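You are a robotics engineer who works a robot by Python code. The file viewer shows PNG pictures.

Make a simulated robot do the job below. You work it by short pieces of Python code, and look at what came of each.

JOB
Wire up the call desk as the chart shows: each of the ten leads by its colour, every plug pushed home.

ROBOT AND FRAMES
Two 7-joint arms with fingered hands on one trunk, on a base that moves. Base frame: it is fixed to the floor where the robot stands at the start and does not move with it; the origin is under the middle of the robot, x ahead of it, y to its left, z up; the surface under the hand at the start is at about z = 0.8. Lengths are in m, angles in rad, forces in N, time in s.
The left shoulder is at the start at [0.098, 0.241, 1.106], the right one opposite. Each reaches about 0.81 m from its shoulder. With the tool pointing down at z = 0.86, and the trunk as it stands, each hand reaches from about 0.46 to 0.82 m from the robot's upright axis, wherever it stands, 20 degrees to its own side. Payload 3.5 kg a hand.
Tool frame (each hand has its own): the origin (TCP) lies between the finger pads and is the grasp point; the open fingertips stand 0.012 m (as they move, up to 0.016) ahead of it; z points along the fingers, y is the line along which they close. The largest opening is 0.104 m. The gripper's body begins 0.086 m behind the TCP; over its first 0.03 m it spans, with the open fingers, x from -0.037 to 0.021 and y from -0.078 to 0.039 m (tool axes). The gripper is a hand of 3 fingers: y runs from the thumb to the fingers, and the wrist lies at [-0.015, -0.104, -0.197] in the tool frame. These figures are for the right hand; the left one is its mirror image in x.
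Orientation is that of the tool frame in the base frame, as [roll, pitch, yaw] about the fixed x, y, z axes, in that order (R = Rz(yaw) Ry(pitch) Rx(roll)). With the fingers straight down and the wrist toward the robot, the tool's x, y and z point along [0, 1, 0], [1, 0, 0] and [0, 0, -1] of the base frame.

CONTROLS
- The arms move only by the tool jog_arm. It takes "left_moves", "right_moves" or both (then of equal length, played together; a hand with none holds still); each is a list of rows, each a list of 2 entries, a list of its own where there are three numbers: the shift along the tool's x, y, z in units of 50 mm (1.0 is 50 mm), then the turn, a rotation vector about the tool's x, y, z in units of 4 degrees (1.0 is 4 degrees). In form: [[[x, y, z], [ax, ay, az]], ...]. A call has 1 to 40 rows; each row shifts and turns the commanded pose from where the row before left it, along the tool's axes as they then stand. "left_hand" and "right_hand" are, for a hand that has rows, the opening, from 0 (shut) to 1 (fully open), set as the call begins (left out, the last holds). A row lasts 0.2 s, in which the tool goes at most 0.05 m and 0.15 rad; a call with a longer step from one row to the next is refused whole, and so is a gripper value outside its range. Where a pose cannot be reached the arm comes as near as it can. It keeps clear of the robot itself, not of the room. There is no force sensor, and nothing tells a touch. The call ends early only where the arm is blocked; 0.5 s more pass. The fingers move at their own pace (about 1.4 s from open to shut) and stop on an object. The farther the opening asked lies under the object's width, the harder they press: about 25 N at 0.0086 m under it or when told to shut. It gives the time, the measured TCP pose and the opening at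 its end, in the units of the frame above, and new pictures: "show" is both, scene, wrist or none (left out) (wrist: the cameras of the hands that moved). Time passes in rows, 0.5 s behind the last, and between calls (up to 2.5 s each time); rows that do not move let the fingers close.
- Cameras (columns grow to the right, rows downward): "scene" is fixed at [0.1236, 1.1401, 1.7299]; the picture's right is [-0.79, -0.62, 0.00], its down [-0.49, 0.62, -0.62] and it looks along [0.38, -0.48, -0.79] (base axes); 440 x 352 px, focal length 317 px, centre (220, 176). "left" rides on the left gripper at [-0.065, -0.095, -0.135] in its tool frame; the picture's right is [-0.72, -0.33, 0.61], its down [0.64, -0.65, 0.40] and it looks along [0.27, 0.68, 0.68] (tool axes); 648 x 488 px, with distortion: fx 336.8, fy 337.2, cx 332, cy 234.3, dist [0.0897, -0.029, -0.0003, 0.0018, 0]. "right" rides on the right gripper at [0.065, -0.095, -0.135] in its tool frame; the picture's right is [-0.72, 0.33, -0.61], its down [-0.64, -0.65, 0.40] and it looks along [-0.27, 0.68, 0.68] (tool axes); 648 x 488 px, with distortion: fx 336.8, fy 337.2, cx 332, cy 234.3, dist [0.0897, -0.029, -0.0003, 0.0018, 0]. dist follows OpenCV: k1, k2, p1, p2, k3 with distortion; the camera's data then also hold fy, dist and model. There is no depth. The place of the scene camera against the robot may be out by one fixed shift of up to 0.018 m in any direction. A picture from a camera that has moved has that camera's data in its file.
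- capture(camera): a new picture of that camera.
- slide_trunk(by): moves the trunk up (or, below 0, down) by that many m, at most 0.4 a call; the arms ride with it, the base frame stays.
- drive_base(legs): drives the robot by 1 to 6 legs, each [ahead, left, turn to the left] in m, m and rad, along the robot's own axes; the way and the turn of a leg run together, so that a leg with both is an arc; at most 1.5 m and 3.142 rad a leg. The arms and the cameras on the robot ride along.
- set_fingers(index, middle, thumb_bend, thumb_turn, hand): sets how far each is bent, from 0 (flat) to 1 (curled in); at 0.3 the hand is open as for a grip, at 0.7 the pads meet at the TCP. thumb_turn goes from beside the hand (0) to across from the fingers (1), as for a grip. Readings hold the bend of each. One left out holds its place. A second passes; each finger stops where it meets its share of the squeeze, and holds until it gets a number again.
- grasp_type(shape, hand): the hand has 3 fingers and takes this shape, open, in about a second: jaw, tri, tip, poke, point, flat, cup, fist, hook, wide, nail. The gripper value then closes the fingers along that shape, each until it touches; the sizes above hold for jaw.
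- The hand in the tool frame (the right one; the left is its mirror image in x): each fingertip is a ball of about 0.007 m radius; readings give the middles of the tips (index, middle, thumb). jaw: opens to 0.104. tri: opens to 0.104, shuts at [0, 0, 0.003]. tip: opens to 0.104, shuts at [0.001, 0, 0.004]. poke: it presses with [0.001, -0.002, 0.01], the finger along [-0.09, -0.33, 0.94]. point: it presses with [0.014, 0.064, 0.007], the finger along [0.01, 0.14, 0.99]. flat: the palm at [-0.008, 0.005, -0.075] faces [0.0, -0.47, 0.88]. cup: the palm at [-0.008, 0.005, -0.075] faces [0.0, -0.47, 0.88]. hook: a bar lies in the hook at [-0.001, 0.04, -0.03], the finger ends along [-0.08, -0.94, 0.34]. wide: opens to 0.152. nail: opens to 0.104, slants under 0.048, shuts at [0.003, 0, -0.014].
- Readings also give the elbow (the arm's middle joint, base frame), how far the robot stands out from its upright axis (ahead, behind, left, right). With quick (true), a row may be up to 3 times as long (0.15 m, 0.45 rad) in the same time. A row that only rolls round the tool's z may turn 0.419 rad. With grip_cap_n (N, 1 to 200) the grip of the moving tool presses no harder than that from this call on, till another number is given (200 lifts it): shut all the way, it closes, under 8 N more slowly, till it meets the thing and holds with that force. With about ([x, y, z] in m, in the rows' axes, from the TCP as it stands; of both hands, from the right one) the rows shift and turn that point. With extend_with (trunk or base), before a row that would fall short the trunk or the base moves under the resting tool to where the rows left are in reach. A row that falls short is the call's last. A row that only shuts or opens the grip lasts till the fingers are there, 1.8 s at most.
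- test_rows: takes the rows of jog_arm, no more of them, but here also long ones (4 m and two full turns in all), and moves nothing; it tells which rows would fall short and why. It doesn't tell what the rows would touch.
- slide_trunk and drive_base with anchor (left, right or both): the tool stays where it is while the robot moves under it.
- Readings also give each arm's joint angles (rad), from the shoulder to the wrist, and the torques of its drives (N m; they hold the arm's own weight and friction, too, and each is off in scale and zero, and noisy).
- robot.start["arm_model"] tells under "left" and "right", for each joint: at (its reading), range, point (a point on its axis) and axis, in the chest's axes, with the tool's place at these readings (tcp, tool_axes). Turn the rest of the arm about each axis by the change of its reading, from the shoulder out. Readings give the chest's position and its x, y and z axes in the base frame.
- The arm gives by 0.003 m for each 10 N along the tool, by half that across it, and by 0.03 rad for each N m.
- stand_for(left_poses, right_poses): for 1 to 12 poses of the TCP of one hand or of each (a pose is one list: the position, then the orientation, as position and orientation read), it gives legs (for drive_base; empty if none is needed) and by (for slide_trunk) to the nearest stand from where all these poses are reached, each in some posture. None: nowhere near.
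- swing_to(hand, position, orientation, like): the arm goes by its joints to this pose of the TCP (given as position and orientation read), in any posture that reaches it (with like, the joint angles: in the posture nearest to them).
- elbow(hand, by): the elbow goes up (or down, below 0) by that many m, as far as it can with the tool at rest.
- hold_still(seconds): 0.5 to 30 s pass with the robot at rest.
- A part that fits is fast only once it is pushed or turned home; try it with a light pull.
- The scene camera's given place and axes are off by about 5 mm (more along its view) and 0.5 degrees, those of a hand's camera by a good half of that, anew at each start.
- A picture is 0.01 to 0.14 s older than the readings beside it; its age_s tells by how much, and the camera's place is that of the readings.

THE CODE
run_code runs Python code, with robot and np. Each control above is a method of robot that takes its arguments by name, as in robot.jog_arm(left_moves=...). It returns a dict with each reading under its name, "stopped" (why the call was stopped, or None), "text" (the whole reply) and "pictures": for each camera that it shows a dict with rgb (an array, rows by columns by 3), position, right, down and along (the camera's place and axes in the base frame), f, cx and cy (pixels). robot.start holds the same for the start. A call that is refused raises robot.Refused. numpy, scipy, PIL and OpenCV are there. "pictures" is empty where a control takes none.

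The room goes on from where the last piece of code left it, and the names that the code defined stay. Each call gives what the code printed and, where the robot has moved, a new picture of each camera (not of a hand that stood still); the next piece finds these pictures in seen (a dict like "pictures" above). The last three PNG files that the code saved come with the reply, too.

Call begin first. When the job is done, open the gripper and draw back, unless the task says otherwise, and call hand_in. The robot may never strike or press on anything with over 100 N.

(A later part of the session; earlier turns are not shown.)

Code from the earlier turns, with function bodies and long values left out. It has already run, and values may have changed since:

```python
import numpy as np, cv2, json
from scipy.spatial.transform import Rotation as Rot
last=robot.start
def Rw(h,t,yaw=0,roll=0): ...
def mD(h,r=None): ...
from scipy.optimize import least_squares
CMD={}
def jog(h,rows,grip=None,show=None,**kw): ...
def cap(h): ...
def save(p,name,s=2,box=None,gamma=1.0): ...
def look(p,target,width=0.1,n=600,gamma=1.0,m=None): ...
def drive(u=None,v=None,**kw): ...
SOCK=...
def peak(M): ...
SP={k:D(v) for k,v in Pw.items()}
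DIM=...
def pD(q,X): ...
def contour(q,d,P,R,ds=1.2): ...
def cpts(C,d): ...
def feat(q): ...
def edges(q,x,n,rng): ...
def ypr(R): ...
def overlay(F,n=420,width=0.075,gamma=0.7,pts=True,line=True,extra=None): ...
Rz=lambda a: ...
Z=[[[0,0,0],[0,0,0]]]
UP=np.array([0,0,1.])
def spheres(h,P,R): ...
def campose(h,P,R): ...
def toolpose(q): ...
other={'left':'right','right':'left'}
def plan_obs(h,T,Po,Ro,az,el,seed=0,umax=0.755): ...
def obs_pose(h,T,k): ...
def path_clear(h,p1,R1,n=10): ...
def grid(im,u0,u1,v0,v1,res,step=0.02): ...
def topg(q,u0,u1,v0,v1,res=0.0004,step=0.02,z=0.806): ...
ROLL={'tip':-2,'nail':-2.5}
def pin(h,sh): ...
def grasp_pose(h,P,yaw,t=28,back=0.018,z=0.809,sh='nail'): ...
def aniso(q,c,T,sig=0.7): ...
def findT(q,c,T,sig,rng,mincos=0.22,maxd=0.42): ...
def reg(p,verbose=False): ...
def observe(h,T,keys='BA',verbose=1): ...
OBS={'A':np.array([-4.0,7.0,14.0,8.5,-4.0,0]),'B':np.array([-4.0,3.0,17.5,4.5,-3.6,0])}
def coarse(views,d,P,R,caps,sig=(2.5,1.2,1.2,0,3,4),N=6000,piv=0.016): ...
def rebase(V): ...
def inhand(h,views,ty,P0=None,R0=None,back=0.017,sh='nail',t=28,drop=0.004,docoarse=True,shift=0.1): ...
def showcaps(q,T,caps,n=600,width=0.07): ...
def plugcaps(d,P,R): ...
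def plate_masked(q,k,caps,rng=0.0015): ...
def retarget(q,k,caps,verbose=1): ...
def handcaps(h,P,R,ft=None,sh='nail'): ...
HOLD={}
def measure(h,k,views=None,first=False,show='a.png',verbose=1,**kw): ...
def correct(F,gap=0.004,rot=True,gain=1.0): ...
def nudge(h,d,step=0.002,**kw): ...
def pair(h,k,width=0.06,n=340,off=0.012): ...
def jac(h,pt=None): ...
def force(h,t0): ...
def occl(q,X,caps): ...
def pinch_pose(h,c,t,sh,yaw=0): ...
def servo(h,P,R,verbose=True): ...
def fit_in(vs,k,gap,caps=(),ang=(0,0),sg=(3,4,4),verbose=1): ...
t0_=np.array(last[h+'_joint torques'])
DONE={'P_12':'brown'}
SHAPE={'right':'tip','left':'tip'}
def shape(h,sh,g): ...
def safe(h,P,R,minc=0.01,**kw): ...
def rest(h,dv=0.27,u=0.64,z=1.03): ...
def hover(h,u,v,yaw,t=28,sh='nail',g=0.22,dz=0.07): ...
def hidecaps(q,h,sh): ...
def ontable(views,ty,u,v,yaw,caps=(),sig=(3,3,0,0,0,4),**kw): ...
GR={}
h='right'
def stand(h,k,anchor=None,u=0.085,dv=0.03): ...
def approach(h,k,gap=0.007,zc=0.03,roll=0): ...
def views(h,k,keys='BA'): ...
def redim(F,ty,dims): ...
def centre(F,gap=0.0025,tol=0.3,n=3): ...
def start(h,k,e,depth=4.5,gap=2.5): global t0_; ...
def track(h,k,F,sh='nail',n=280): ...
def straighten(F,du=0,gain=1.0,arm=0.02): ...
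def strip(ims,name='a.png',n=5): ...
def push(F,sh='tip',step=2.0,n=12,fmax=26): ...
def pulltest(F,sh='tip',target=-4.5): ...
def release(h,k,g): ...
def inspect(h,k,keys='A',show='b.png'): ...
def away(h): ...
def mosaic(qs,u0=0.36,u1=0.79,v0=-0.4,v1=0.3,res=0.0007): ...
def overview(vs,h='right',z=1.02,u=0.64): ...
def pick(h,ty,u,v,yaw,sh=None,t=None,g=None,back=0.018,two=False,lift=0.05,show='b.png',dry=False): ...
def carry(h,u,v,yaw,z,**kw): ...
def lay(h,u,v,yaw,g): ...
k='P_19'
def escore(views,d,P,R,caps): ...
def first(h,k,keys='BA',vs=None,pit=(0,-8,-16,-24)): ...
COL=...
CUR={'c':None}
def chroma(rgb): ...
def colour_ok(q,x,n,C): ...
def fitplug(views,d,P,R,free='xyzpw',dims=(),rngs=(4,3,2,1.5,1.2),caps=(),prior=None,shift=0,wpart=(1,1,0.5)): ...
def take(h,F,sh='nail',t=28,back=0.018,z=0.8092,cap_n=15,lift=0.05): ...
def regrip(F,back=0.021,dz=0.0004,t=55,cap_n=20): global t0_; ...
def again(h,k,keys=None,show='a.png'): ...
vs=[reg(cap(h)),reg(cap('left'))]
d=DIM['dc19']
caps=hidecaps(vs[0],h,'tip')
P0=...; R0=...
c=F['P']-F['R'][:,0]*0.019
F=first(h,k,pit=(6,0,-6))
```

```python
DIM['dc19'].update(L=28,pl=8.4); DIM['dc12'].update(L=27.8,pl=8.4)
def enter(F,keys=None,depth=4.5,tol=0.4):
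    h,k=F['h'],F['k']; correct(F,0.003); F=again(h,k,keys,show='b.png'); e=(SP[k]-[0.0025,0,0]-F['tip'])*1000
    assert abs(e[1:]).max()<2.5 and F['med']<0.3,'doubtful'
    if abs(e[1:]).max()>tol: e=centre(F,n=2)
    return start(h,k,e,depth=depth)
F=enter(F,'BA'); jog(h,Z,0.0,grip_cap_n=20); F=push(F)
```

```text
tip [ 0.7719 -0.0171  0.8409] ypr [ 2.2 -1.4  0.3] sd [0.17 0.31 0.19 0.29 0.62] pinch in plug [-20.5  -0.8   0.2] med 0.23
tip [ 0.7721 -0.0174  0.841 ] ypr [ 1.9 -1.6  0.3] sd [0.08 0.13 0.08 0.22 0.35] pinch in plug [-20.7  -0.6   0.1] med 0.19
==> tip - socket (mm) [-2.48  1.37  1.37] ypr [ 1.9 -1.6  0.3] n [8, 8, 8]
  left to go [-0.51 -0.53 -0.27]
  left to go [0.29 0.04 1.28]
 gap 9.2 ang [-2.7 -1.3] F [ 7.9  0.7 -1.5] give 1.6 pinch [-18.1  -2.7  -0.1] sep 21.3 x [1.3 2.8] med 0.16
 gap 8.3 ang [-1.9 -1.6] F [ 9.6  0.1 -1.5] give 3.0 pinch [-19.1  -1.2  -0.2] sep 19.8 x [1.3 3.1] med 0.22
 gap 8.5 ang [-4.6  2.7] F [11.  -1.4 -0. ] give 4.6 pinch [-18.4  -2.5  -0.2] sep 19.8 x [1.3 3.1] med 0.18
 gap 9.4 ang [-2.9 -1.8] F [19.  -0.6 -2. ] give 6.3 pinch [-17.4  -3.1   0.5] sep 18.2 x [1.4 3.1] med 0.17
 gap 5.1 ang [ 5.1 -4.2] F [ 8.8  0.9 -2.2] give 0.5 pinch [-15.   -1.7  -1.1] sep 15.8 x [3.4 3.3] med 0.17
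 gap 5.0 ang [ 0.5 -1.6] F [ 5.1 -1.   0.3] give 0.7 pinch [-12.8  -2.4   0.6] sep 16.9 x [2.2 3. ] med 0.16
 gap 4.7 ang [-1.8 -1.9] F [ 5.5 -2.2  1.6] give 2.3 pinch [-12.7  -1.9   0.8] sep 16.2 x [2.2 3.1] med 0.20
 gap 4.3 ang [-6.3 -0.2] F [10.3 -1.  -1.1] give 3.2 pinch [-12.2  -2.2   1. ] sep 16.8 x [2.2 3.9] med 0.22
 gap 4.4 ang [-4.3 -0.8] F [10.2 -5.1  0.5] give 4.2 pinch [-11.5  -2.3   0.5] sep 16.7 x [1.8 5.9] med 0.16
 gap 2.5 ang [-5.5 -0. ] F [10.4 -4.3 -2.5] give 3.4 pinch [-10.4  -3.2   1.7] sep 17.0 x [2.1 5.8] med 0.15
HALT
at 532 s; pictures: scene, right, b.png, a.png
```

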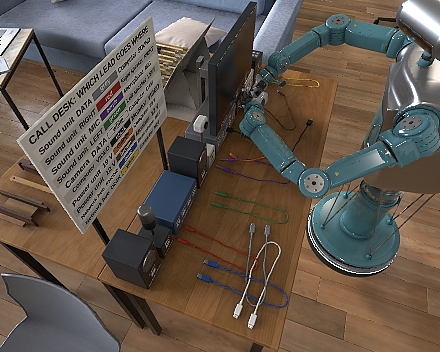

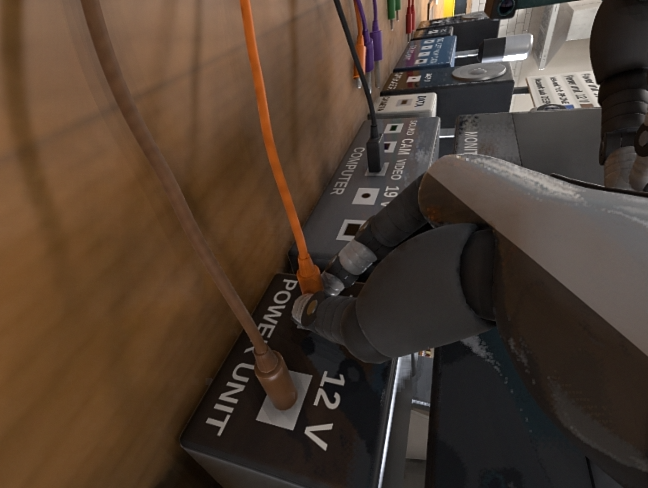

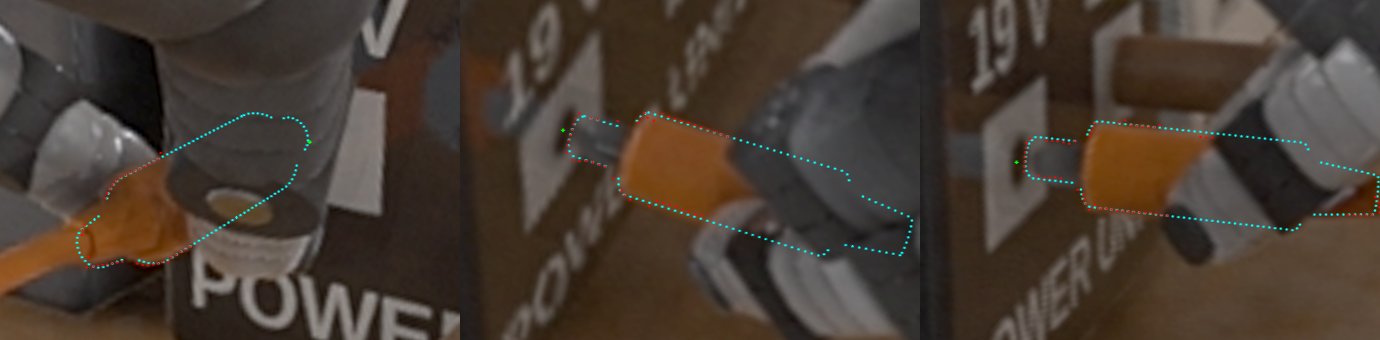

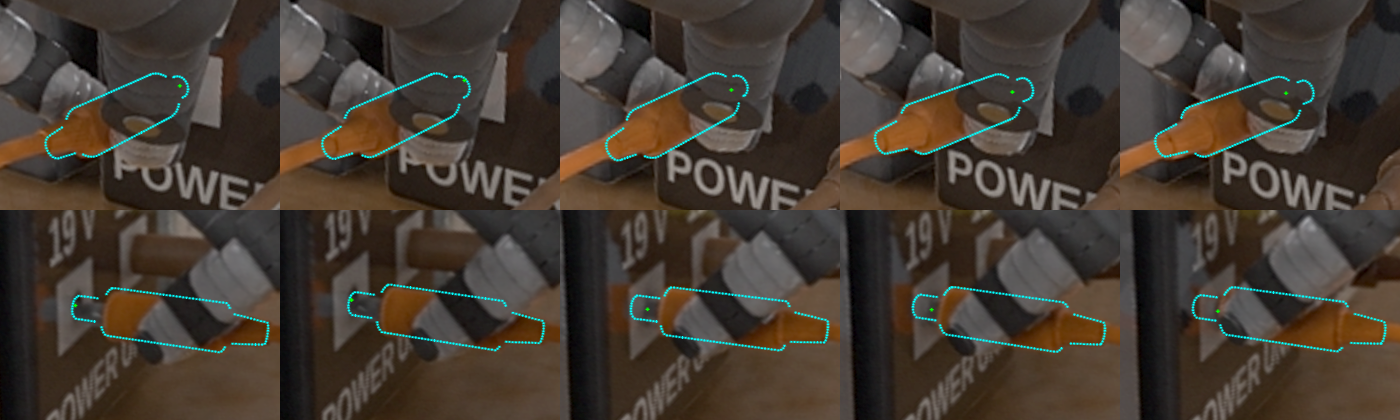

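```python
F=regrip(F); F=push(F)
```

```text
gap 3.0 ang [ 1.8 -2.5] F [-1.  -0.9  0.2] give -0.7 pinch [-8.8 -8.6  8.6] sep 34.4 x [ 0.4 -0.7] med 0.19
 gap 2.6 ang [0.9 0.5] F [-0.2  1.  -0.3] give -0.7 pinch [-20.7   0.1  -2.1] sep 19.2 x [ 0.9 -0.1] med 0.17
 gap 2.8 ang [ 1.8 -0.1] F [ 4.1  1.9 -0.5] give 1.0 pinch [-20.2  -0.1  -2.1] sep 19.2 x [ 0.9 -0.1] med 0.22
 gap 2.5 ang [0.6 0.5] F [7.7 1.8 0.4] give 2.1 pinch [-20.1  -0.2  -2.1] sep 20.0 x [0.9 1. ] med 0.14
 gap 2.3 ang [-1.   0.2] F [12.8  3.5 -1.4] give 3.5 pinch [-19.7  -0.2  -2. ] sep 20.0 x [0.9 1. ] med 0.17
 gap 0.6 ang [-2.   0.4] F [13.3  2.9 -1.1] give 3.4 pinch [-19.3   0.   -2.4] sep 19.8 x [0.9 2.3] med 0.25
 gap 0.6 ang [-4.  -0.9] F [13.2  1.6 -0.7] give 4.4 pinch [-19.2  -0.9  -2.2] sep 19.8 x [0.9 2.3] med 0.26
at 541 s; pictures: scene, right, a.png
```

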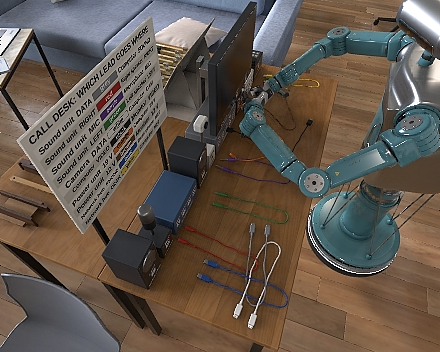

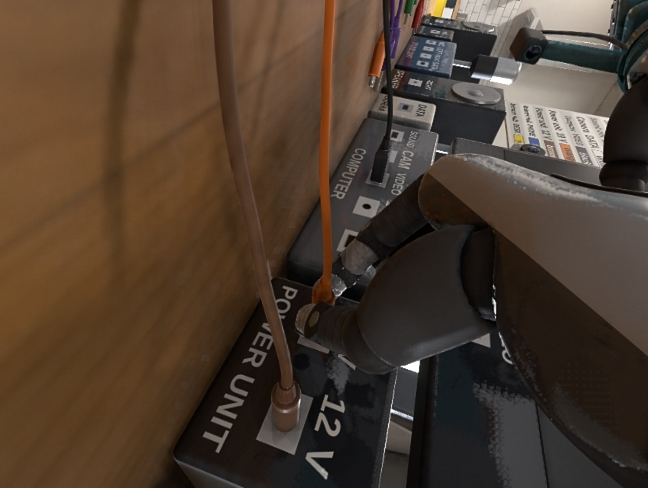

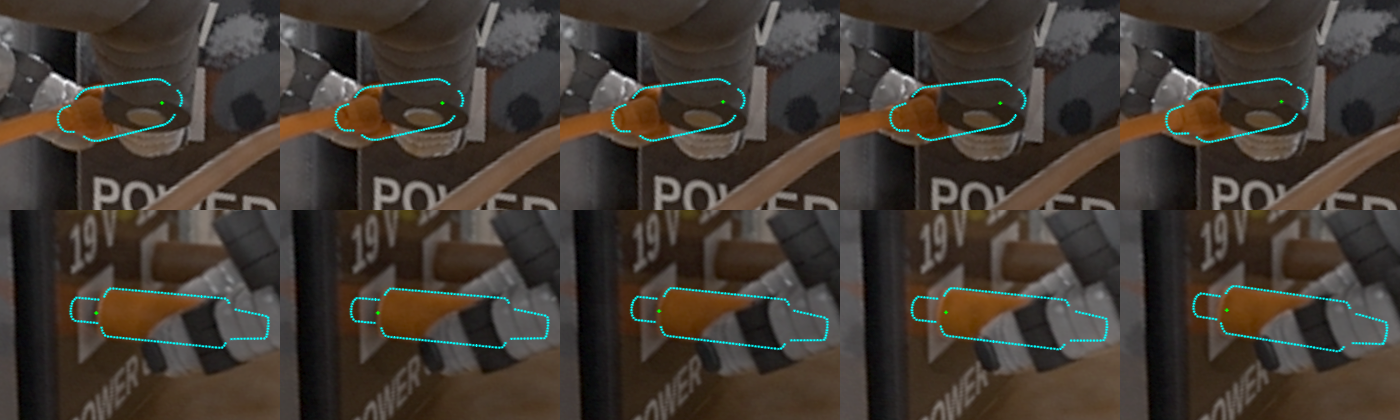

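```python
def finish(F,fend=17):
    h,k=F['h'],F['k']
    for i in range(4):
        if F['f'][0]>fend or abs(F['pinch'][2])>5 or F['pinch'][0]>-12: break
        straighten(F,1.5,0.6); F=track(h,k,F,'tip')
    F=pulltest(F,target=-4); nudge(h,[1.5,0,0]); release(h,k,(F['d']['w']+8)/104)
    G=inspect(h,k,'A'); return G
F=finish(F)
```

```text
gap 0.6 ang [-2.5 -0.5] F [15.7  1.   0.4] give 5.5 pinch [-18.8  -0.7  -2.4] sep 19.8 x [0.9 2.3] med 0.17
 gap -0.3 ang [-7.2  0.2] F [21.6  3.8 -0.5] give 6.8 pinch [-19.7  -0.3  -1.7] sep 20.9 x [0.9 1.8] med 0.21
 gap -3.6 ang [-5.6 -1.3] F [ 4.  -1.7  2.1] give 0.9 pinch [-23.3  -3.   -1.8] sep 19.4 x [ 0.9 -0.4] med 0.17
 gap -2.1 ang [-0.6  2.5] F [ 2.7 -1.1  1.7] give -0.5 pinch [-22.1  -1.9  -2.1] sep 19.8 x [ 0.9 -1.1] med 0.14
 gap -2.9 ang [0.6 0.8] F [ 1.5 -0.9  0.7] give -1.9 pinch [-23.1  -2.5  -2. ] sep 20.0 x [ 0.9 -2.7] med 0.22
 gap -2.9 ang [1.7 4.1] F [-4.2 -2.8  2.2] give -3.2 pinch [-23.8  -2.4  -1.8] sep 20.0 x [ 0.9 -2.7] med 0.18
pull moved it by -2.6 mm
    P_19 gap 1.0 yaw,pitch [0.9 1.3] med 0.21
at 551 s; pictures: scene, right, b.png
```

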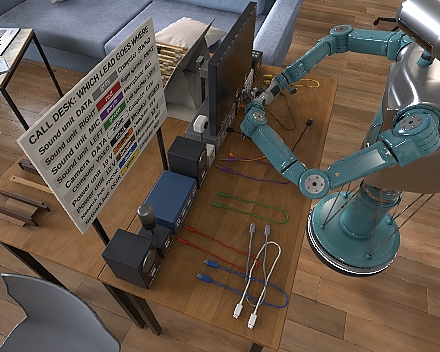

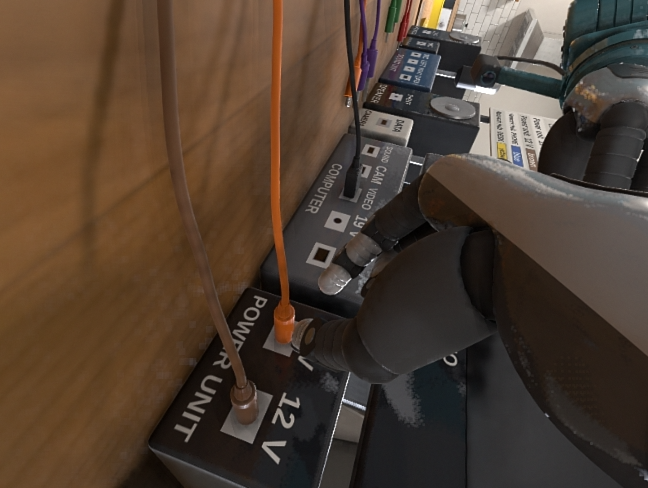

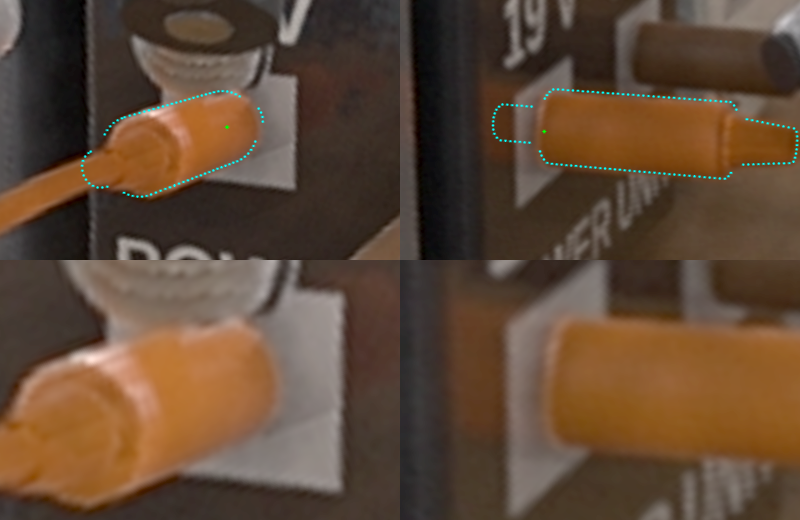

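```python
DONE['P_19']='orange'
def fit_in(vs,k,gap,caps=(),ang=(0,0),sg=(3,4,4),verbose=1):
    d=DIM[SOCK[k][2]]; S=SP[k]; R0=Rot.from_euler('ZY',ang,degrees=True).as_matrix(); P0=S-R0[:,0]*max(gap,0.0006)
    for f in (1,0.5):
        g=(S-P0)@R0[:,0]; P0,R0=coarse(vs,d,P0,R0,caps,np.array([sg[0],0.2,0.2,0,sg[2],sg[1]])*f,piv=-g,N=4000)
        if P0[0]>S[0]-0.0002: P0=S-R0[:,0]*0.0005
    def prior(P,R,dd):
        x=P+R[:,0]*(S[0]+0.001-P[0])/R[0,0]; return np.r_[(x-S)[1:]/0.00008,max(0,P[0]-S[0])/0.0001]
    F=fitplug(vs,d,P0,R0,caps=caps,rngs=(2,1.5,1.2),shift=0.15,prior=prior,free='xyzpw')
    F['gap']=(S[0]-F['P'][0]); F['ang']=ypr(F['R'])[:2]
    if verbose: print('   ',k,'gap %.1f'%(F['gap']*1000),'yaw,pitch',F['ang'],'med %.2f'%F['med'])
    return F
def shiftpx(a,b,uv,r=16):
    x,y=np.round(uv).astype(int); A=a['rgb'].astype(np.float32).mean(2); B=b['rgb'].astype(np.float32).mean(2)
    T=cv2.resize(A[y-r:y+r,x-r:x+r],None,fx=4,fy=4,interpolation=cv2.INTER_CUBIC); I=cv2.resize(B[y-r-8:y+r+8,x-r-8:x+r+8],None,fx=4,fy=4,interpolation=cv2.INTER_CUBIC)
    pk=peak(cv2.matchTemplate(I,T,cv2.TM_CCOEFF_NORMED)); return np.array(pk[:2])/4-8
q0=reg(cap(h)); l0=reg(cap('left')); P0,R0=toolpose(q0); X0=P0+R0@[0,0.025,-0.02]; c0=CMD[h][0].copy()
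Jz=pD(l0,X0+[0,0,0.001])-pD(l0,X0); Ju=pD(l0,X0+[0.001,0,0])-pD(l0,X0)
for d in ([0,0,-0.3],[0,0,-0.3],[0,0,-0.3],[0,0,0.5],[0,0,0.5],[0,0,1],[0,0,0],[0,0,-1.1],[0,0,0]):
    nudge(h,d); q=reg(cap(h)); l=cap('left'); s=shiftpx(l0,l,pD(l0,X0))
    print('cmd',((CMD[h][0]-c0)*1000).round(1),'own',((toolpose(q)[0]-P0)*1000).round(2),q['n'],'observer u,z',np.linalg.solve(np.c_[Ju,Jz],s).round(2),'read',((mD(h)[0]-c0)*1000).round(1))
```

```text
cmd [ 0.   0.  -0.3] own [-0.03  0.09  0.15] 11 observer u,z [-0.39 -0.76] read [2.1 0.9 0.3]
cmd [ 0.   0.  -0.6] own [-0.12  0.   -0.93] 12 observer u,z [-0.4  -1.93] read [ 1.2  1.3 -0.9]
cmd [ 0.   0.  -0.9] own [-0.11  0.06 -0.9 ] 12 observer u,z [-0.35 -1.97] read [ 1.2  1.4 -0.8]
cmd [ 0.   0.  -0.4] own [-0.17  0.12 -0.9 ] 12 observer u,z [-0.39 -1.95] read [ 1.1  1.5 -0.9]
cmd [0.  0.  0.1] own [-0.15  0.24  0.21] 12 observer u,z [-0.39 -0.9 ] read [ 1.   1.5 -0.5]
cmd [0.  0.  1.1] own [-0.09  0.22  1.2 ] 12 observer u,z [-0.38  0.24] read [0.3 1.  1.1]
cmd [0.  0.  1.1] own [-0.06  0.16  1.17] 11 observer u,z [-0.39  0.24] read [0.3 1.  1.1]
cmd [0. 0. 0.] own [-0.09 -0.02  0.08] 12 observer u,z [-0.38 -0.87] read [ 2.1  1.9 -0.7]
cmd [0. 0. 0.] own [-0.13  0.08  0.14] 12 observer u,z [-0.35 -0.88] read [ 2.   2.1 -0.6]
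at 554 s; pictures: scene
```

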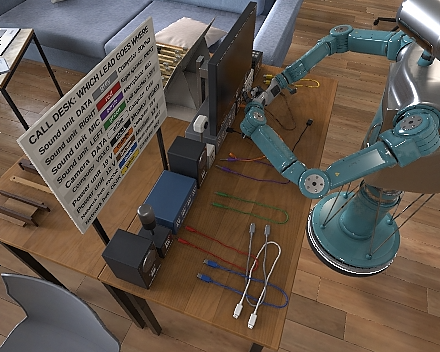

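```python
def centre(F,lift=0.0):
    """average the arm's step error over three stops on the way in"""
    h,k=F['h'],F['k']; P0,R0=F['tool']; L=R0.T@(F['tip']-P0); ct=lambda:CMD[h][0]+CMD[h][1]@L; B=[F['tip']-ct()]
    for gap in (0.0035,0.0027,0.0019):
        nudge(h,(SP[k]+[-gap,0,lift]-np.mean(B,0)-ct())*1000,step=0.002); P,R=toolpose(reg(cap(h))); B.append(P+R@L-ct())
    print('  bias spread',((np.array(B)-np.mean(B,0))[:,1:]*1000).round(1).ravel()); return (SP[k]+[0,0,lift]-np.mean(B,0)-ct())*1000
def wiggle(h,rad,du=0,n=8):
    P,R=CMD[h]; pts=[np.array([du*(i+1)/n,rad*np.cos(2*np.pi*i/n),rad*np.sin(2*np.pi*i/n)])/1000 for i in range(n)]+[np.array([du,0,0])/1000]
    rows=[]; p=np.zeros(3)
    for x in pts: rows.append([list(map(float,R.T@(x-p)/0.05)),[0,0,0]]); p=x
    jog(h,rows); CMD[h]=(P+p,R)
def start(h,k,e,depth=2.0):
    global t0_
    pl=DIM[SOCK[k][2]]['pl']/1000; sh=GR[h]['sh']; t0_=np.array(last[h+'_joint torques']); nudge(h,e+[depth,0,0],step=0.001)
    F=track(h,k,dict(gap=pl-0.001,ang=(0,0)),sh)
    for rad in (0.7,1.2):
        if F['gap']<pl-0.0009: break
        wiggle(h,rad,0.5); F=track(h,k,F,sh)
    F['in']=F['gap']<pl-0.0009; print('in' if F['in'] else 'NOT IN'); return F
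def enter(F,keys=None,lift=0.0):
    h,k=F['h'],F['k']; correct(F,0.0045); F=again(h,k,keys,show='b.png'); e=(SP[k]-F['tip'])*1000
    assert abs(e[1:]).max()<2.8 and F['med']<0.33,'doubtful'
    return start(h,k,centre(F,lift))
away(h); drive(0.06,0.2); rest('left',0.3)
qs=overview([0.27,0.12],z=0.96,u=0.68); save(mosaic(qs,u0=0.44,v0=-0.1,v1=0.42,res=0.0005),'a.png',1)
```

```text
base [0.062  0.2039 0.0013]
at 564 s; pictures: scene, right, left, a.png
```

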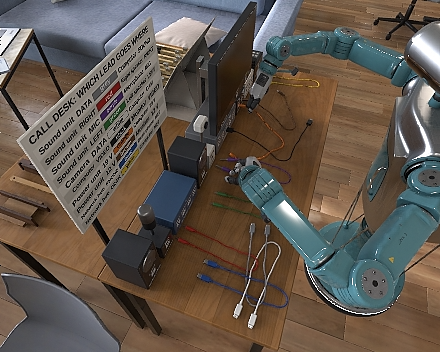

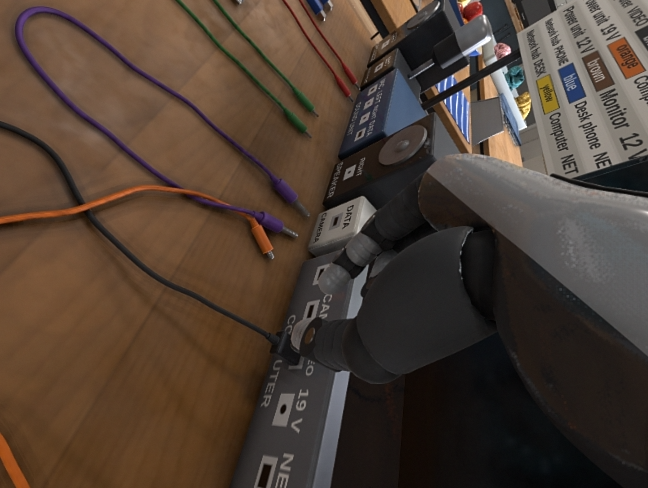

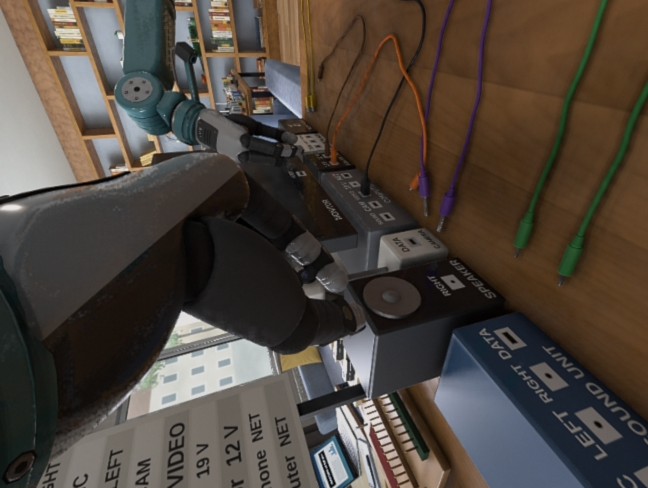

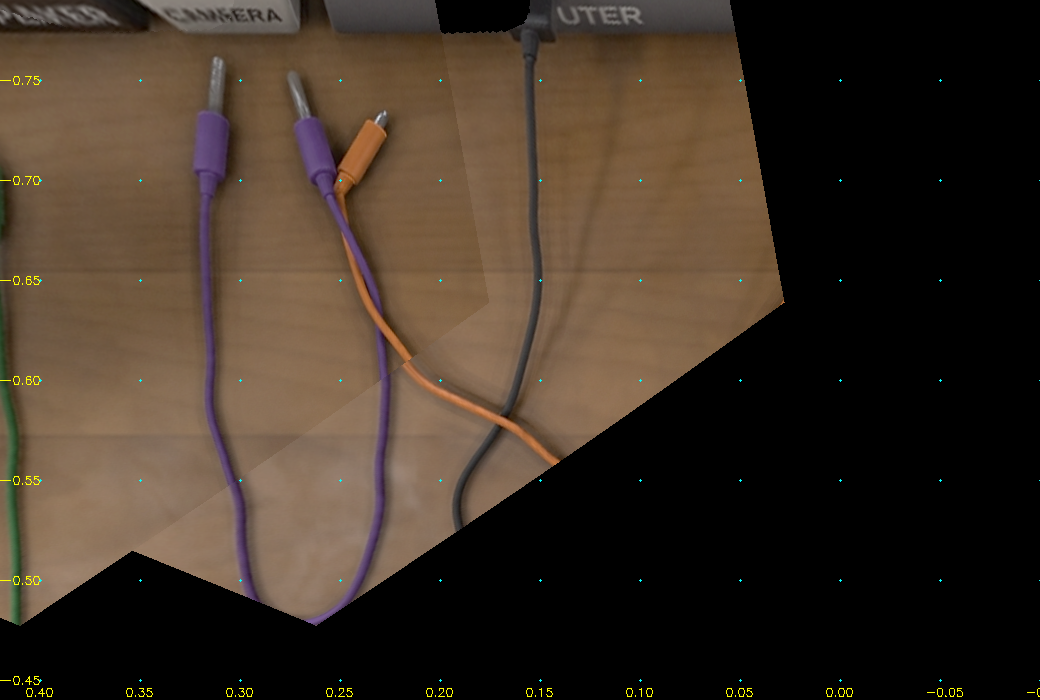

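```python
CUR['c']='purple'; DIM['j63'].update(w=14.6,h=14.6,L=28,pl=27.5)
q=hover(h,0.745,0.272,15,t=48,sh='tip',g=0.17,dz=0.05)
F=ontable([q,qs[0]],'j63',0.729,0.267,17,caps=hidecaps(q,h,'tip')); save(overlay(F,400,0.09,pts=False)[50:-50],'b.png',1)
take(h,F,sh='tip',t=48,back=-0.011,z=0.8078,cap_n=10,lift=0.045)
GR[h]['back']=-0.011
carry(h,0.715,0.215,-10,0.85); lay(h,0.705,0.195,-20,0.17)
qs=overview([0.25],z=0.96,u=0.68); save(mosaic(qs,u0=0.5,v0=0.05,v1=0.42,res=0.0005),'a.png',1)
```

```text
j63 [0.7257 0.2659 0.8073] [16.9  0.   0. ] [0.3  0.29 0.1 ] 0.15
tips z [0.8072 0.8083]
sep closed 18.2 lifted 6.7 [ 2.9  0.8  3.9 -1.6 -3.6  1.5]
at 582 s; pictures: scene, right, b.png, a.png
```

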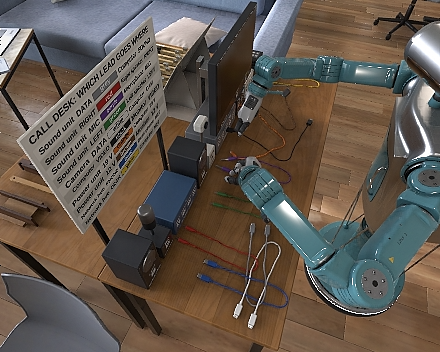

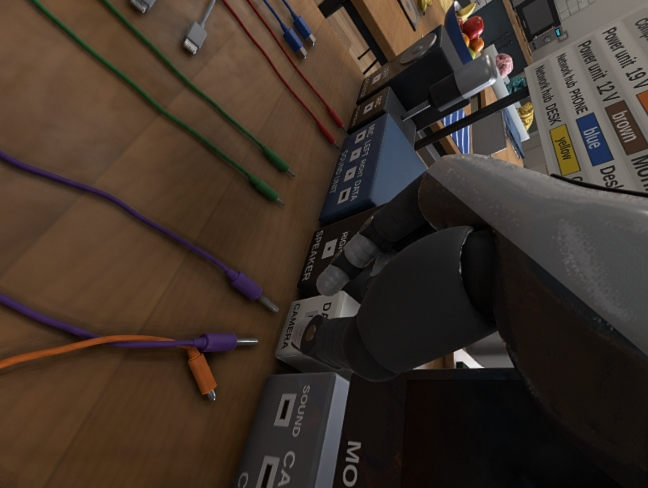

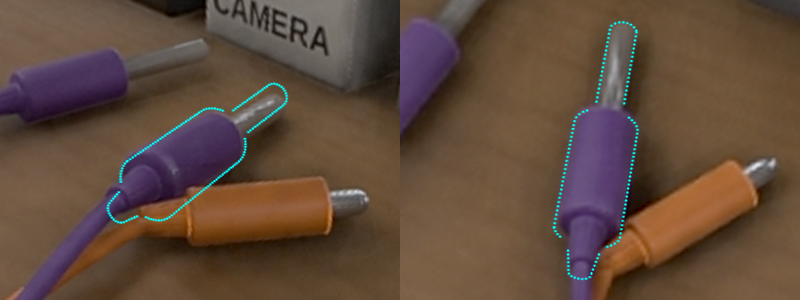

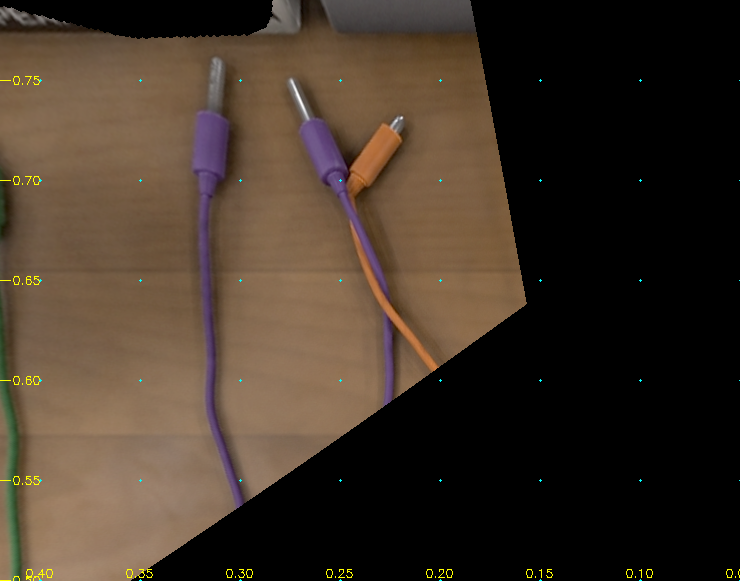

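```python
q=hover(h,0.735,0.27,22,t=45,sh='tip',g=0.215,dz=0.05)
F=ontable([q,qs[0]],'j63',0.724,0.265,24,caps=hidecaps(q,h,'tip'),free='xyzpw'); save(overlay(F,400,0.09,pts=False)[50:-50],'b.png',1)
take(h,F,sh='tip',t=45,back=0.010,z=0.8082,cap_n=10,lift=0.04)
def holding(h,smin=15):
    ft=np.array(last[h+'_fingertips']); return np.linalg.norm(ft[0]-ft[2])*1000>smin
assert holding(h)
carry(h,0.725,0.215,-5,0.848); lay(h,0.715,0.185,-20,0.215)
qs=overview([0.23],z=0.96,u=0.68); save(mosaic(qs,u0=0.5,v0=0.05,v1=0.42,res=0.0005),'a.png',1)
```

```text
j63 [0.7251 0.2641 0.8056] [24.9  6.7  0. ] [0.29 0.39 0.31 0.15 0.12] 0.17
tips z [0.808  0.8084]
sep closed 25.6 lifted 25.6 [  0.9  13.3   3.5  -0.6 -12.3   3.6]
at 601 s; pictures: scene, right, b.png, a.png
```

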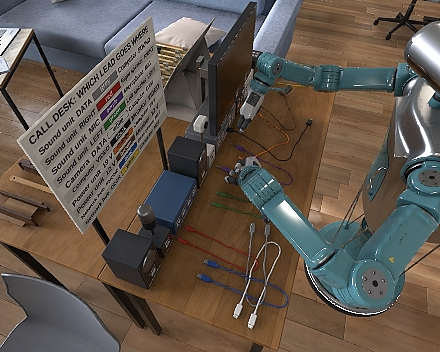

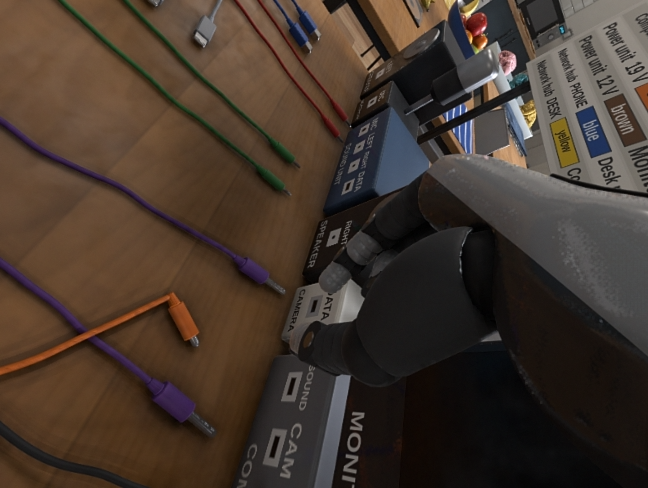

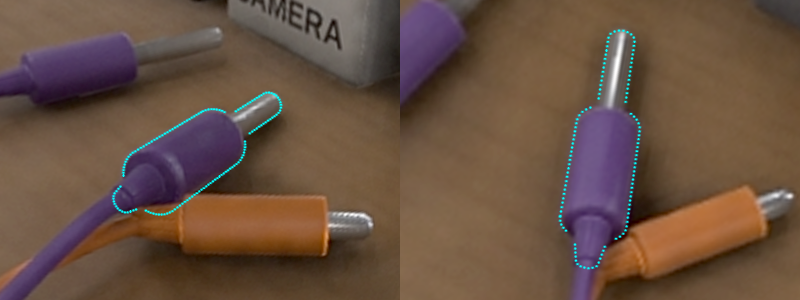

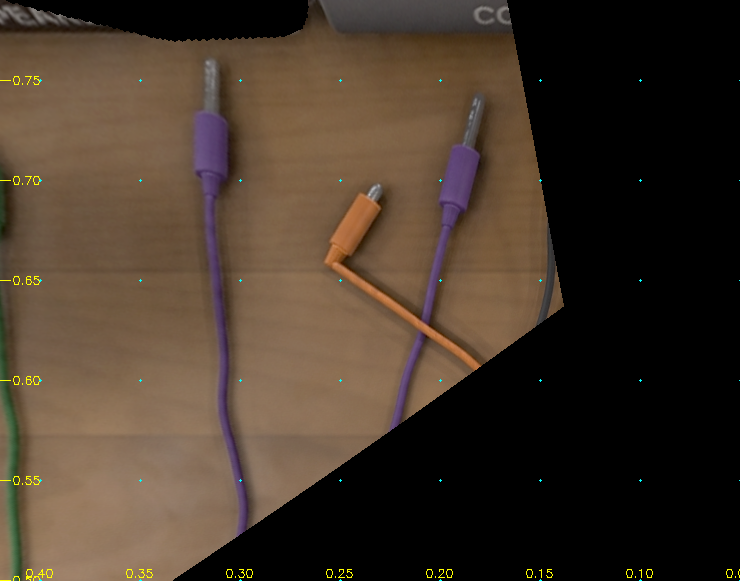

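```python
def grasp_pose(h,P,yaw,t=28,back=0.018,z=0.809,sh='nail'):
    R=Rw(h,t,yaw,(2.0 if h=='right' else -2.0) if sh=='tip' else 0)@Rot.from_euler('x',ROLL[sh],degrees=True).as_matrix(); c=np.array(P)-Rz(yaw)[:,0]*back; c[2]=z
    return c-R@pin(h,sh),R
def pick(h,col,ty,u,v,yaw,t=None,back=0.0195,lift=0.05,extra=(),cap_n=None,z=None,g=None):
    d=DIM[ty]; CUR['c']=col; rnd=d['round']; t=t or (54 if rnd else 47)
    q=hover(h,u,v,yaw,t=40,sh='tip',g=g or (d['w']+(9 if rnd else 11))/104,dz=0.065)
    F=ontable([q]+list(extra),ty,u,v,yaw,caps=hidecaps(q,h,'tip')); save(overlay(F,360,pts=False)[50:-50],'c.png',1)
    assert np.linalg.norm(F['P'][:2]-[u,v])<0.012 and F['med']<0.33,'fit doubtful'
    take(h,F,sh='tip',t=t,back=back,z=z or (0.807 if rnd else 0.8076),cap_n=cap_n or (7 if rnd else 15),lift=lift); assert holding(h),'lost'
    return F
OBS['A2']=np.array([-4.2,6.0,14.5,7.3,-4.5,0])
def approach(h,k,gap=0.007,zc=0.03,roll=0):
    G=GR[h]; d=DIM[SOCK[k][2]]; Rr=Rot.from_euler('x',roll+(2 if h=='right' else -2),degrees=True).as_matrix()
    c=SP[k]+[-gap-d['pl']/1000-G['back'],0,G['drop']]; R=Rr@pinch_pose(h,c,G['t'],G['sh'])[1]; P=c-R@pin(h,G['sh'])
    safe(h,P+[-0.018,0,zc],R,step=0.02,astep=0.09); safe(h,P,R,step=0.01,fromcmd=True)
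k='C_19'; drive(0.085,0.13); rest('left',0.3)
pick(h,'orange','dc19',0.69,0.236,-32,lift=0.058,extra=qs[:1])
approach(h,k,zc=0.022); F=first(h,k,['B','A2'],pit=(4,-2,-8))
```

```text
base [ 0.085   0.1297 -0.0007]
dc19 [0.6847 0.2324 0.8057] [-32.2   0.    0. ] [0.44 0.3  0.16] 0.17
tips z [0.8062 0.8085]
sep closed 21.6 lifted 21.1 [  2.1   7.9   4.7  -1.2 -12.9   5.1]
scores [(23, 1), (23, 0), (20, -5)]
tip [0.7713 0.094  0.8376] ypr [-2.1  0.2  2.1] sd [0.29 0.36 0.19 0.35 0.43] pinch in plug [-21.8  -1.5   2.8] med 0.24
 plate right None
 plate left (0.91, array([ 0.  , -0.24, -0.14]), 0.88)
 plate left (0.88, array([ 0.  , -0.28,  0.01]), 0.86)
tip [0.7712 0.0943 0.8372] ypr [0.6 1.8 2.2] sd [0.1  0.14 0.1  0.24 0.47] pinch in plug [-21.9  -0.5   2.4] med 0.29
==> tip - socket (mm) [-3.28 -2.05 -2.56] ypr [0.6 1.8 2.2] n [9, 6, 6]
at 620 s; pictures: scene, right, left, c.png, a.png
```

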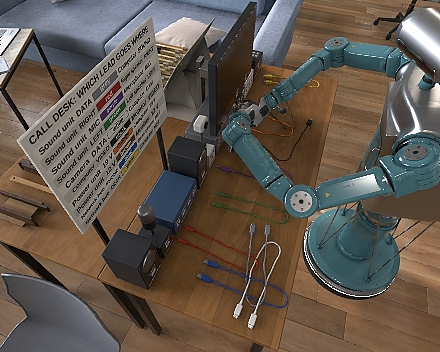

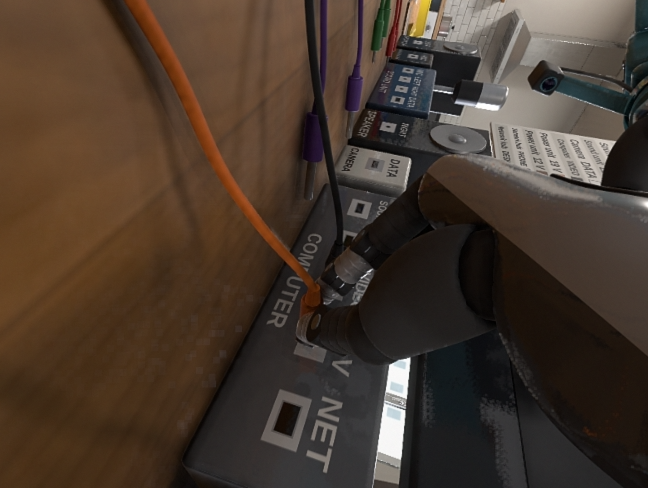

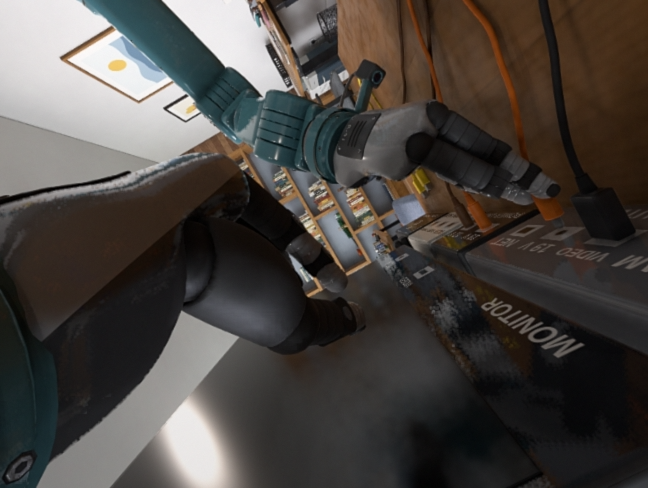

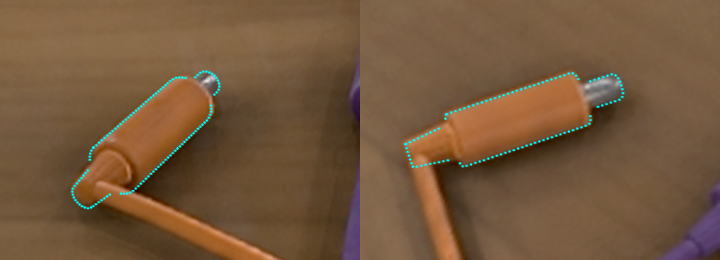

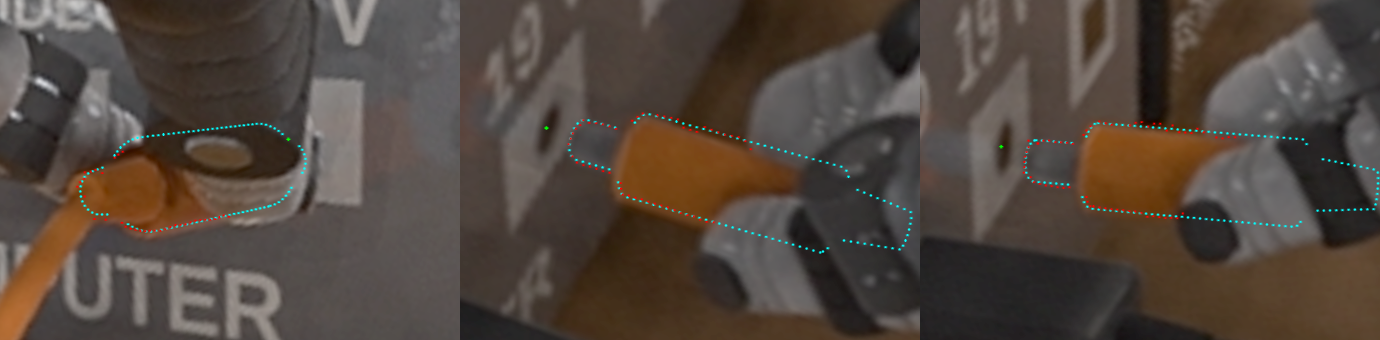

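```python
MODE={'chroma':False}
def coloured(): return CUR['c'] in COL and CUR['c']!='brown'
def grad(prof,k,body,chrom):
    g=np.linalg.norm(prof[:,k:]-prof[:,:-k],axis=2)
    if chrom and coloured():
        ref=chroma(COL[CUR['c']]); m=np.linalg.norm(ref); a=prof[...,1:]@ref/m
        gc=np.maximum(a[:,:-k]-a[:,k:],0)*np.clip((a[:,:-k]/m-0.35)/0.25,0,1)
        g=np.where(body[:,None],gc,g*np.clip((0.7-a[:,:-k]/m)/0.25,0,1))
    return g
def edges(q,x,n,rng,body=None):
    F=feat(q); s=np.arange(-rng-0.75,rng+0.76,0.25); t=np.c_[-n[:,1],n[:,0]]; prof=0
    for a in (-0.8,0,0.8):
        U=x[:,None]+n[:,None]*s[None,:,None]+a*t[:,None]
        prof=prof+cv2.remap(F,U[...,0].astype(np.float32),U[...,1].astype(np.float32),cv2.INTER_CUBIC)/3
    g=grad(prof,4,body,body is not None); ss=s[2:-2]
    loc=np.zeros_like(g,bool); loc[:,1:-1]=(g[:,1:-1]>=g[:,2:])&(g[:,1:-1]>=g[:,:-2])
    sc=g*loc*np.exp(-0.5*(ss/(0.8*rng))**2); j=np.clip(sc.argmax(1),1,len(ss)-2); i=np.arange(len(x))
    den=g[i,j-1]-2*g[i,j]+g[i,j+1]; dx=np.clip(0.5*(g[i,j-1]-g[i,j+1])/np.where(abs(den)>1e-9,den,-1),-.5,.5)
    return ss[j]+dx*.25, g[i,j]*(sc.max(1)>0)
def hidden(q,C,X,caps):
    hid=occl(q,X,caps)
    return np.where(C[:,0]==1,hid,occl(q,X,[(c,r-0.001) for c,r in caps])) if coloured() else hid
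def coarse(views,d,P,R,caps,sig=(2.5,1.2,1.2,0,3,4),N=6000,piv=0.016):
    rs=np.random.RandomState(1); sig=np.array(sig,float)
    def mv(e):
        R2=R@Rot.from_rotvec(e[3:],degrees=True).as_matrix(); return P-R[:,0]*piv+R@e[:3]/1000+R2[:,0]*piv,R2
    Gs=[];Js=[]
    for q in views:
        C=contour(q,d,P,R); L=cpts(C,d); X=L@R.T+P; ok=~hidden(q,C,X,caps)
        if ok.sum()<3: continue
        C=C[ok];L=L[ok]; x=pD(q,X[ok]); n=C[:,4:6]
        J=np.stack([((pD(q,L@mv(e)[1].T+mv(e)[0])-x)*n).sum(1) for e in np.eye(6)],1)
        s=np.arange(-16,16.01,0.25); U=x[:,None]+n[:,None]*s[None,:,None]
        pr=cv2.remap(feat(q),U[...,0].astype(np.float32),U[...,1].astype(np.float32),cv2.INTER_CUBIC)
        g=np.zeros(pr.shape[:2]); g[:,3:-3]=grad(pr,6,C[:,0]!=1,True)
        Gs.append(np.tanh(g/0.4)*np.where(C[:,0]==2,0.6,1)[:,None]*np.where(abs(J[:,0])>0.7,1.5,1)[:,None]); Js.append(J)
    G=np.vstack(Gs);J=np.vstack(Js); mu=np.zeros(6); sg=sig.copy(); ii=np.arange(len(G))
    for it in range(7):
        E=mu+rs.randn(N,6)*sg; k=np.clip(np.round((E@J.T+16)*4).astype(int),0,128)
        sc=G[ii[None],k].sum(1)-0.6*((E/np.maximum(sig,1e-6))**2).sum(1); b=np.argsort(-sc)[:N//60]
        mu=E[b[0]] if it>1 else E[b].mean(0); sg=E[b].std(0)*1.3
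    return mv(E[b[0]])
def fitplug(views,d,P,R,free='xyzpw',dims=(),rngs=(4,3,2,1.5,1.2),caps=(),prior=None,shift=0,wpart=(1,1,0.5)):
    d=dict(d); P=np.array(P,float); idx=['xyzrpw'.index(c) for c in free]; nf=len(idx); nd=len(dims); SH=np.zeros((len(views),2))
    def unpack(x):
        e=np.zeros(6); e[idx]=x[:nf]; dd=dict(d)
        for k,v in zip(dims,x[nf:nf+nd]): dd[k]=d[k]+v
        if dd['round']: dd['h']=dd['w']; dd['ph']=dd['pw']
        return P+e[:3]/1000,R@Rot.from_rotvec(e[3:],degrees=True).as_matrix(),dd,SH+(x[nf+nd:].reshape(-1,2) if shift else 0)
    if coloured(): rngs=(3.5,2.5)+tuple(rngs)[-2:]
    for rng in rngs:
        M=[]
        for i,q in enumerate(views):
            C=contour(q,d,P,R); X=cpts(C,d)@R.T+P; x=pD(q,X)+SH[i]
            ok=~hidden(q,C,X,caps)&(x[:,0]>6)&(x[:,0]<641)&(x[:,1]>6)&(x[:,1]<481); C=C[ok]; x=x[ok]
            if len(C)<3: M.append(None); continue
            s,g=edges(q,x,C[:,4:6],rng,C[:,0]!=1); xe=x+C[:,4:6]*s[:,None]
            w=np.clip(g/0.15,0,1)*np.array(wpart)[C[:,0].astype(int)]*(1 if coloured() else colour_ok(q,xe,C[:,4:6],C))
            M.append((C,xe,w))
        def f(x):
            P2,R2,dd,sh=unpack(x); r=[]
            for q,m,s in zip(views,M,sh):
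                if m is not None: r.append(m[2]*(((pD(q,cpts(m[0],dd)@R2.T+P2)+s-m[1])*m[0][:,4:6]).sum(1))/0.3)
            r.append(x[:nf+nd]*0.05)
            if shift: r.append(sh.ravel()/shift)
            if prior: r.append(prior(P2,R2,dd))
            return np.concatenate(r)
        o=least_squares(f,np.zeros(nf+nd+(2*len(views) if shift else 0)),loss='cauchy',f_scale=max(1.8,rng),max_nfev=15)
        P,R,d,SH=unpack(o.x)
    sd=np.sqrt(np.diag(np.linalg.pinv(o.jac.T@o.jac))); r=abs(o.fun)
    return dict(P=P,R=R,d=d,M=M,SH=SH,sd=sd[:nf+nd],med=np.median(r[r>1e-6])*0.3,views=views)
def escore(views,d,P,R,caps):
    tot=0
    for q in views:
        C=contour(q,d,P,R); X=cpts(C,d)@R.T+P; ok=~hidden(q,C,X,caps)
        if ok.sum()<3: continue
        s,g=edges(q,pD(q,X[ok]),C[ok][:,4:6],1.5,C[ok][:,0]!=1); tot+=(np.tanh(g/0.2)*np.exp(-(s/0.8)**2)-0.25).sum()
    return tot
F=first(h,k,vs=F['views'],pit=(4,-2,-8)); G=redim(F,'dc19',('L','w','pl','pw','s0','s1','sl')); save(overlay(G,460,0.06)[60:-60],'b.png',1)
```

```text
scores [(14, -1), (20, -1), (16, 0)]
tip [0.7708 0.0955 0.8376] ypr [3.1 1.2 2.2] sd [0.18 0.26 0.19 0.31 0.48] pinch in plug [-21.5  -0.4   2.2] med 0.23
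 plate right None
 plate left (0.91, array([0.  , 0.06, 0.01]), 0.89)
 plate left (0.88, array([ 0.  , -0.28,  0.02]), 0.86)
tip [0.7709 0.0951 0.8376] ypr [2.9 1.2 2.2] sd [0.08 0.12 0.09 0.22 0.39] pinch in plug [-21.6  -0.    2.2] med 0.23
==> tip - socket (mm) [-3.62 -1.3  -2.15] ypr [2.9 1.2 2.2] n [9, 6, 6]
{'L': 27.48, 'w': 10.05, 'pl': 8.94, 'pw': 5.8, 's0': -0.01, 's1': 5.43, 'sl': 8.11} [ 0.35  0.05  0.14  0.09 20.    0.24  0.35] tip [-3.16 -2.52 -3.01] [-2.1  1.2  2.1]
at 620 s; pictures: a.png, b.png
```

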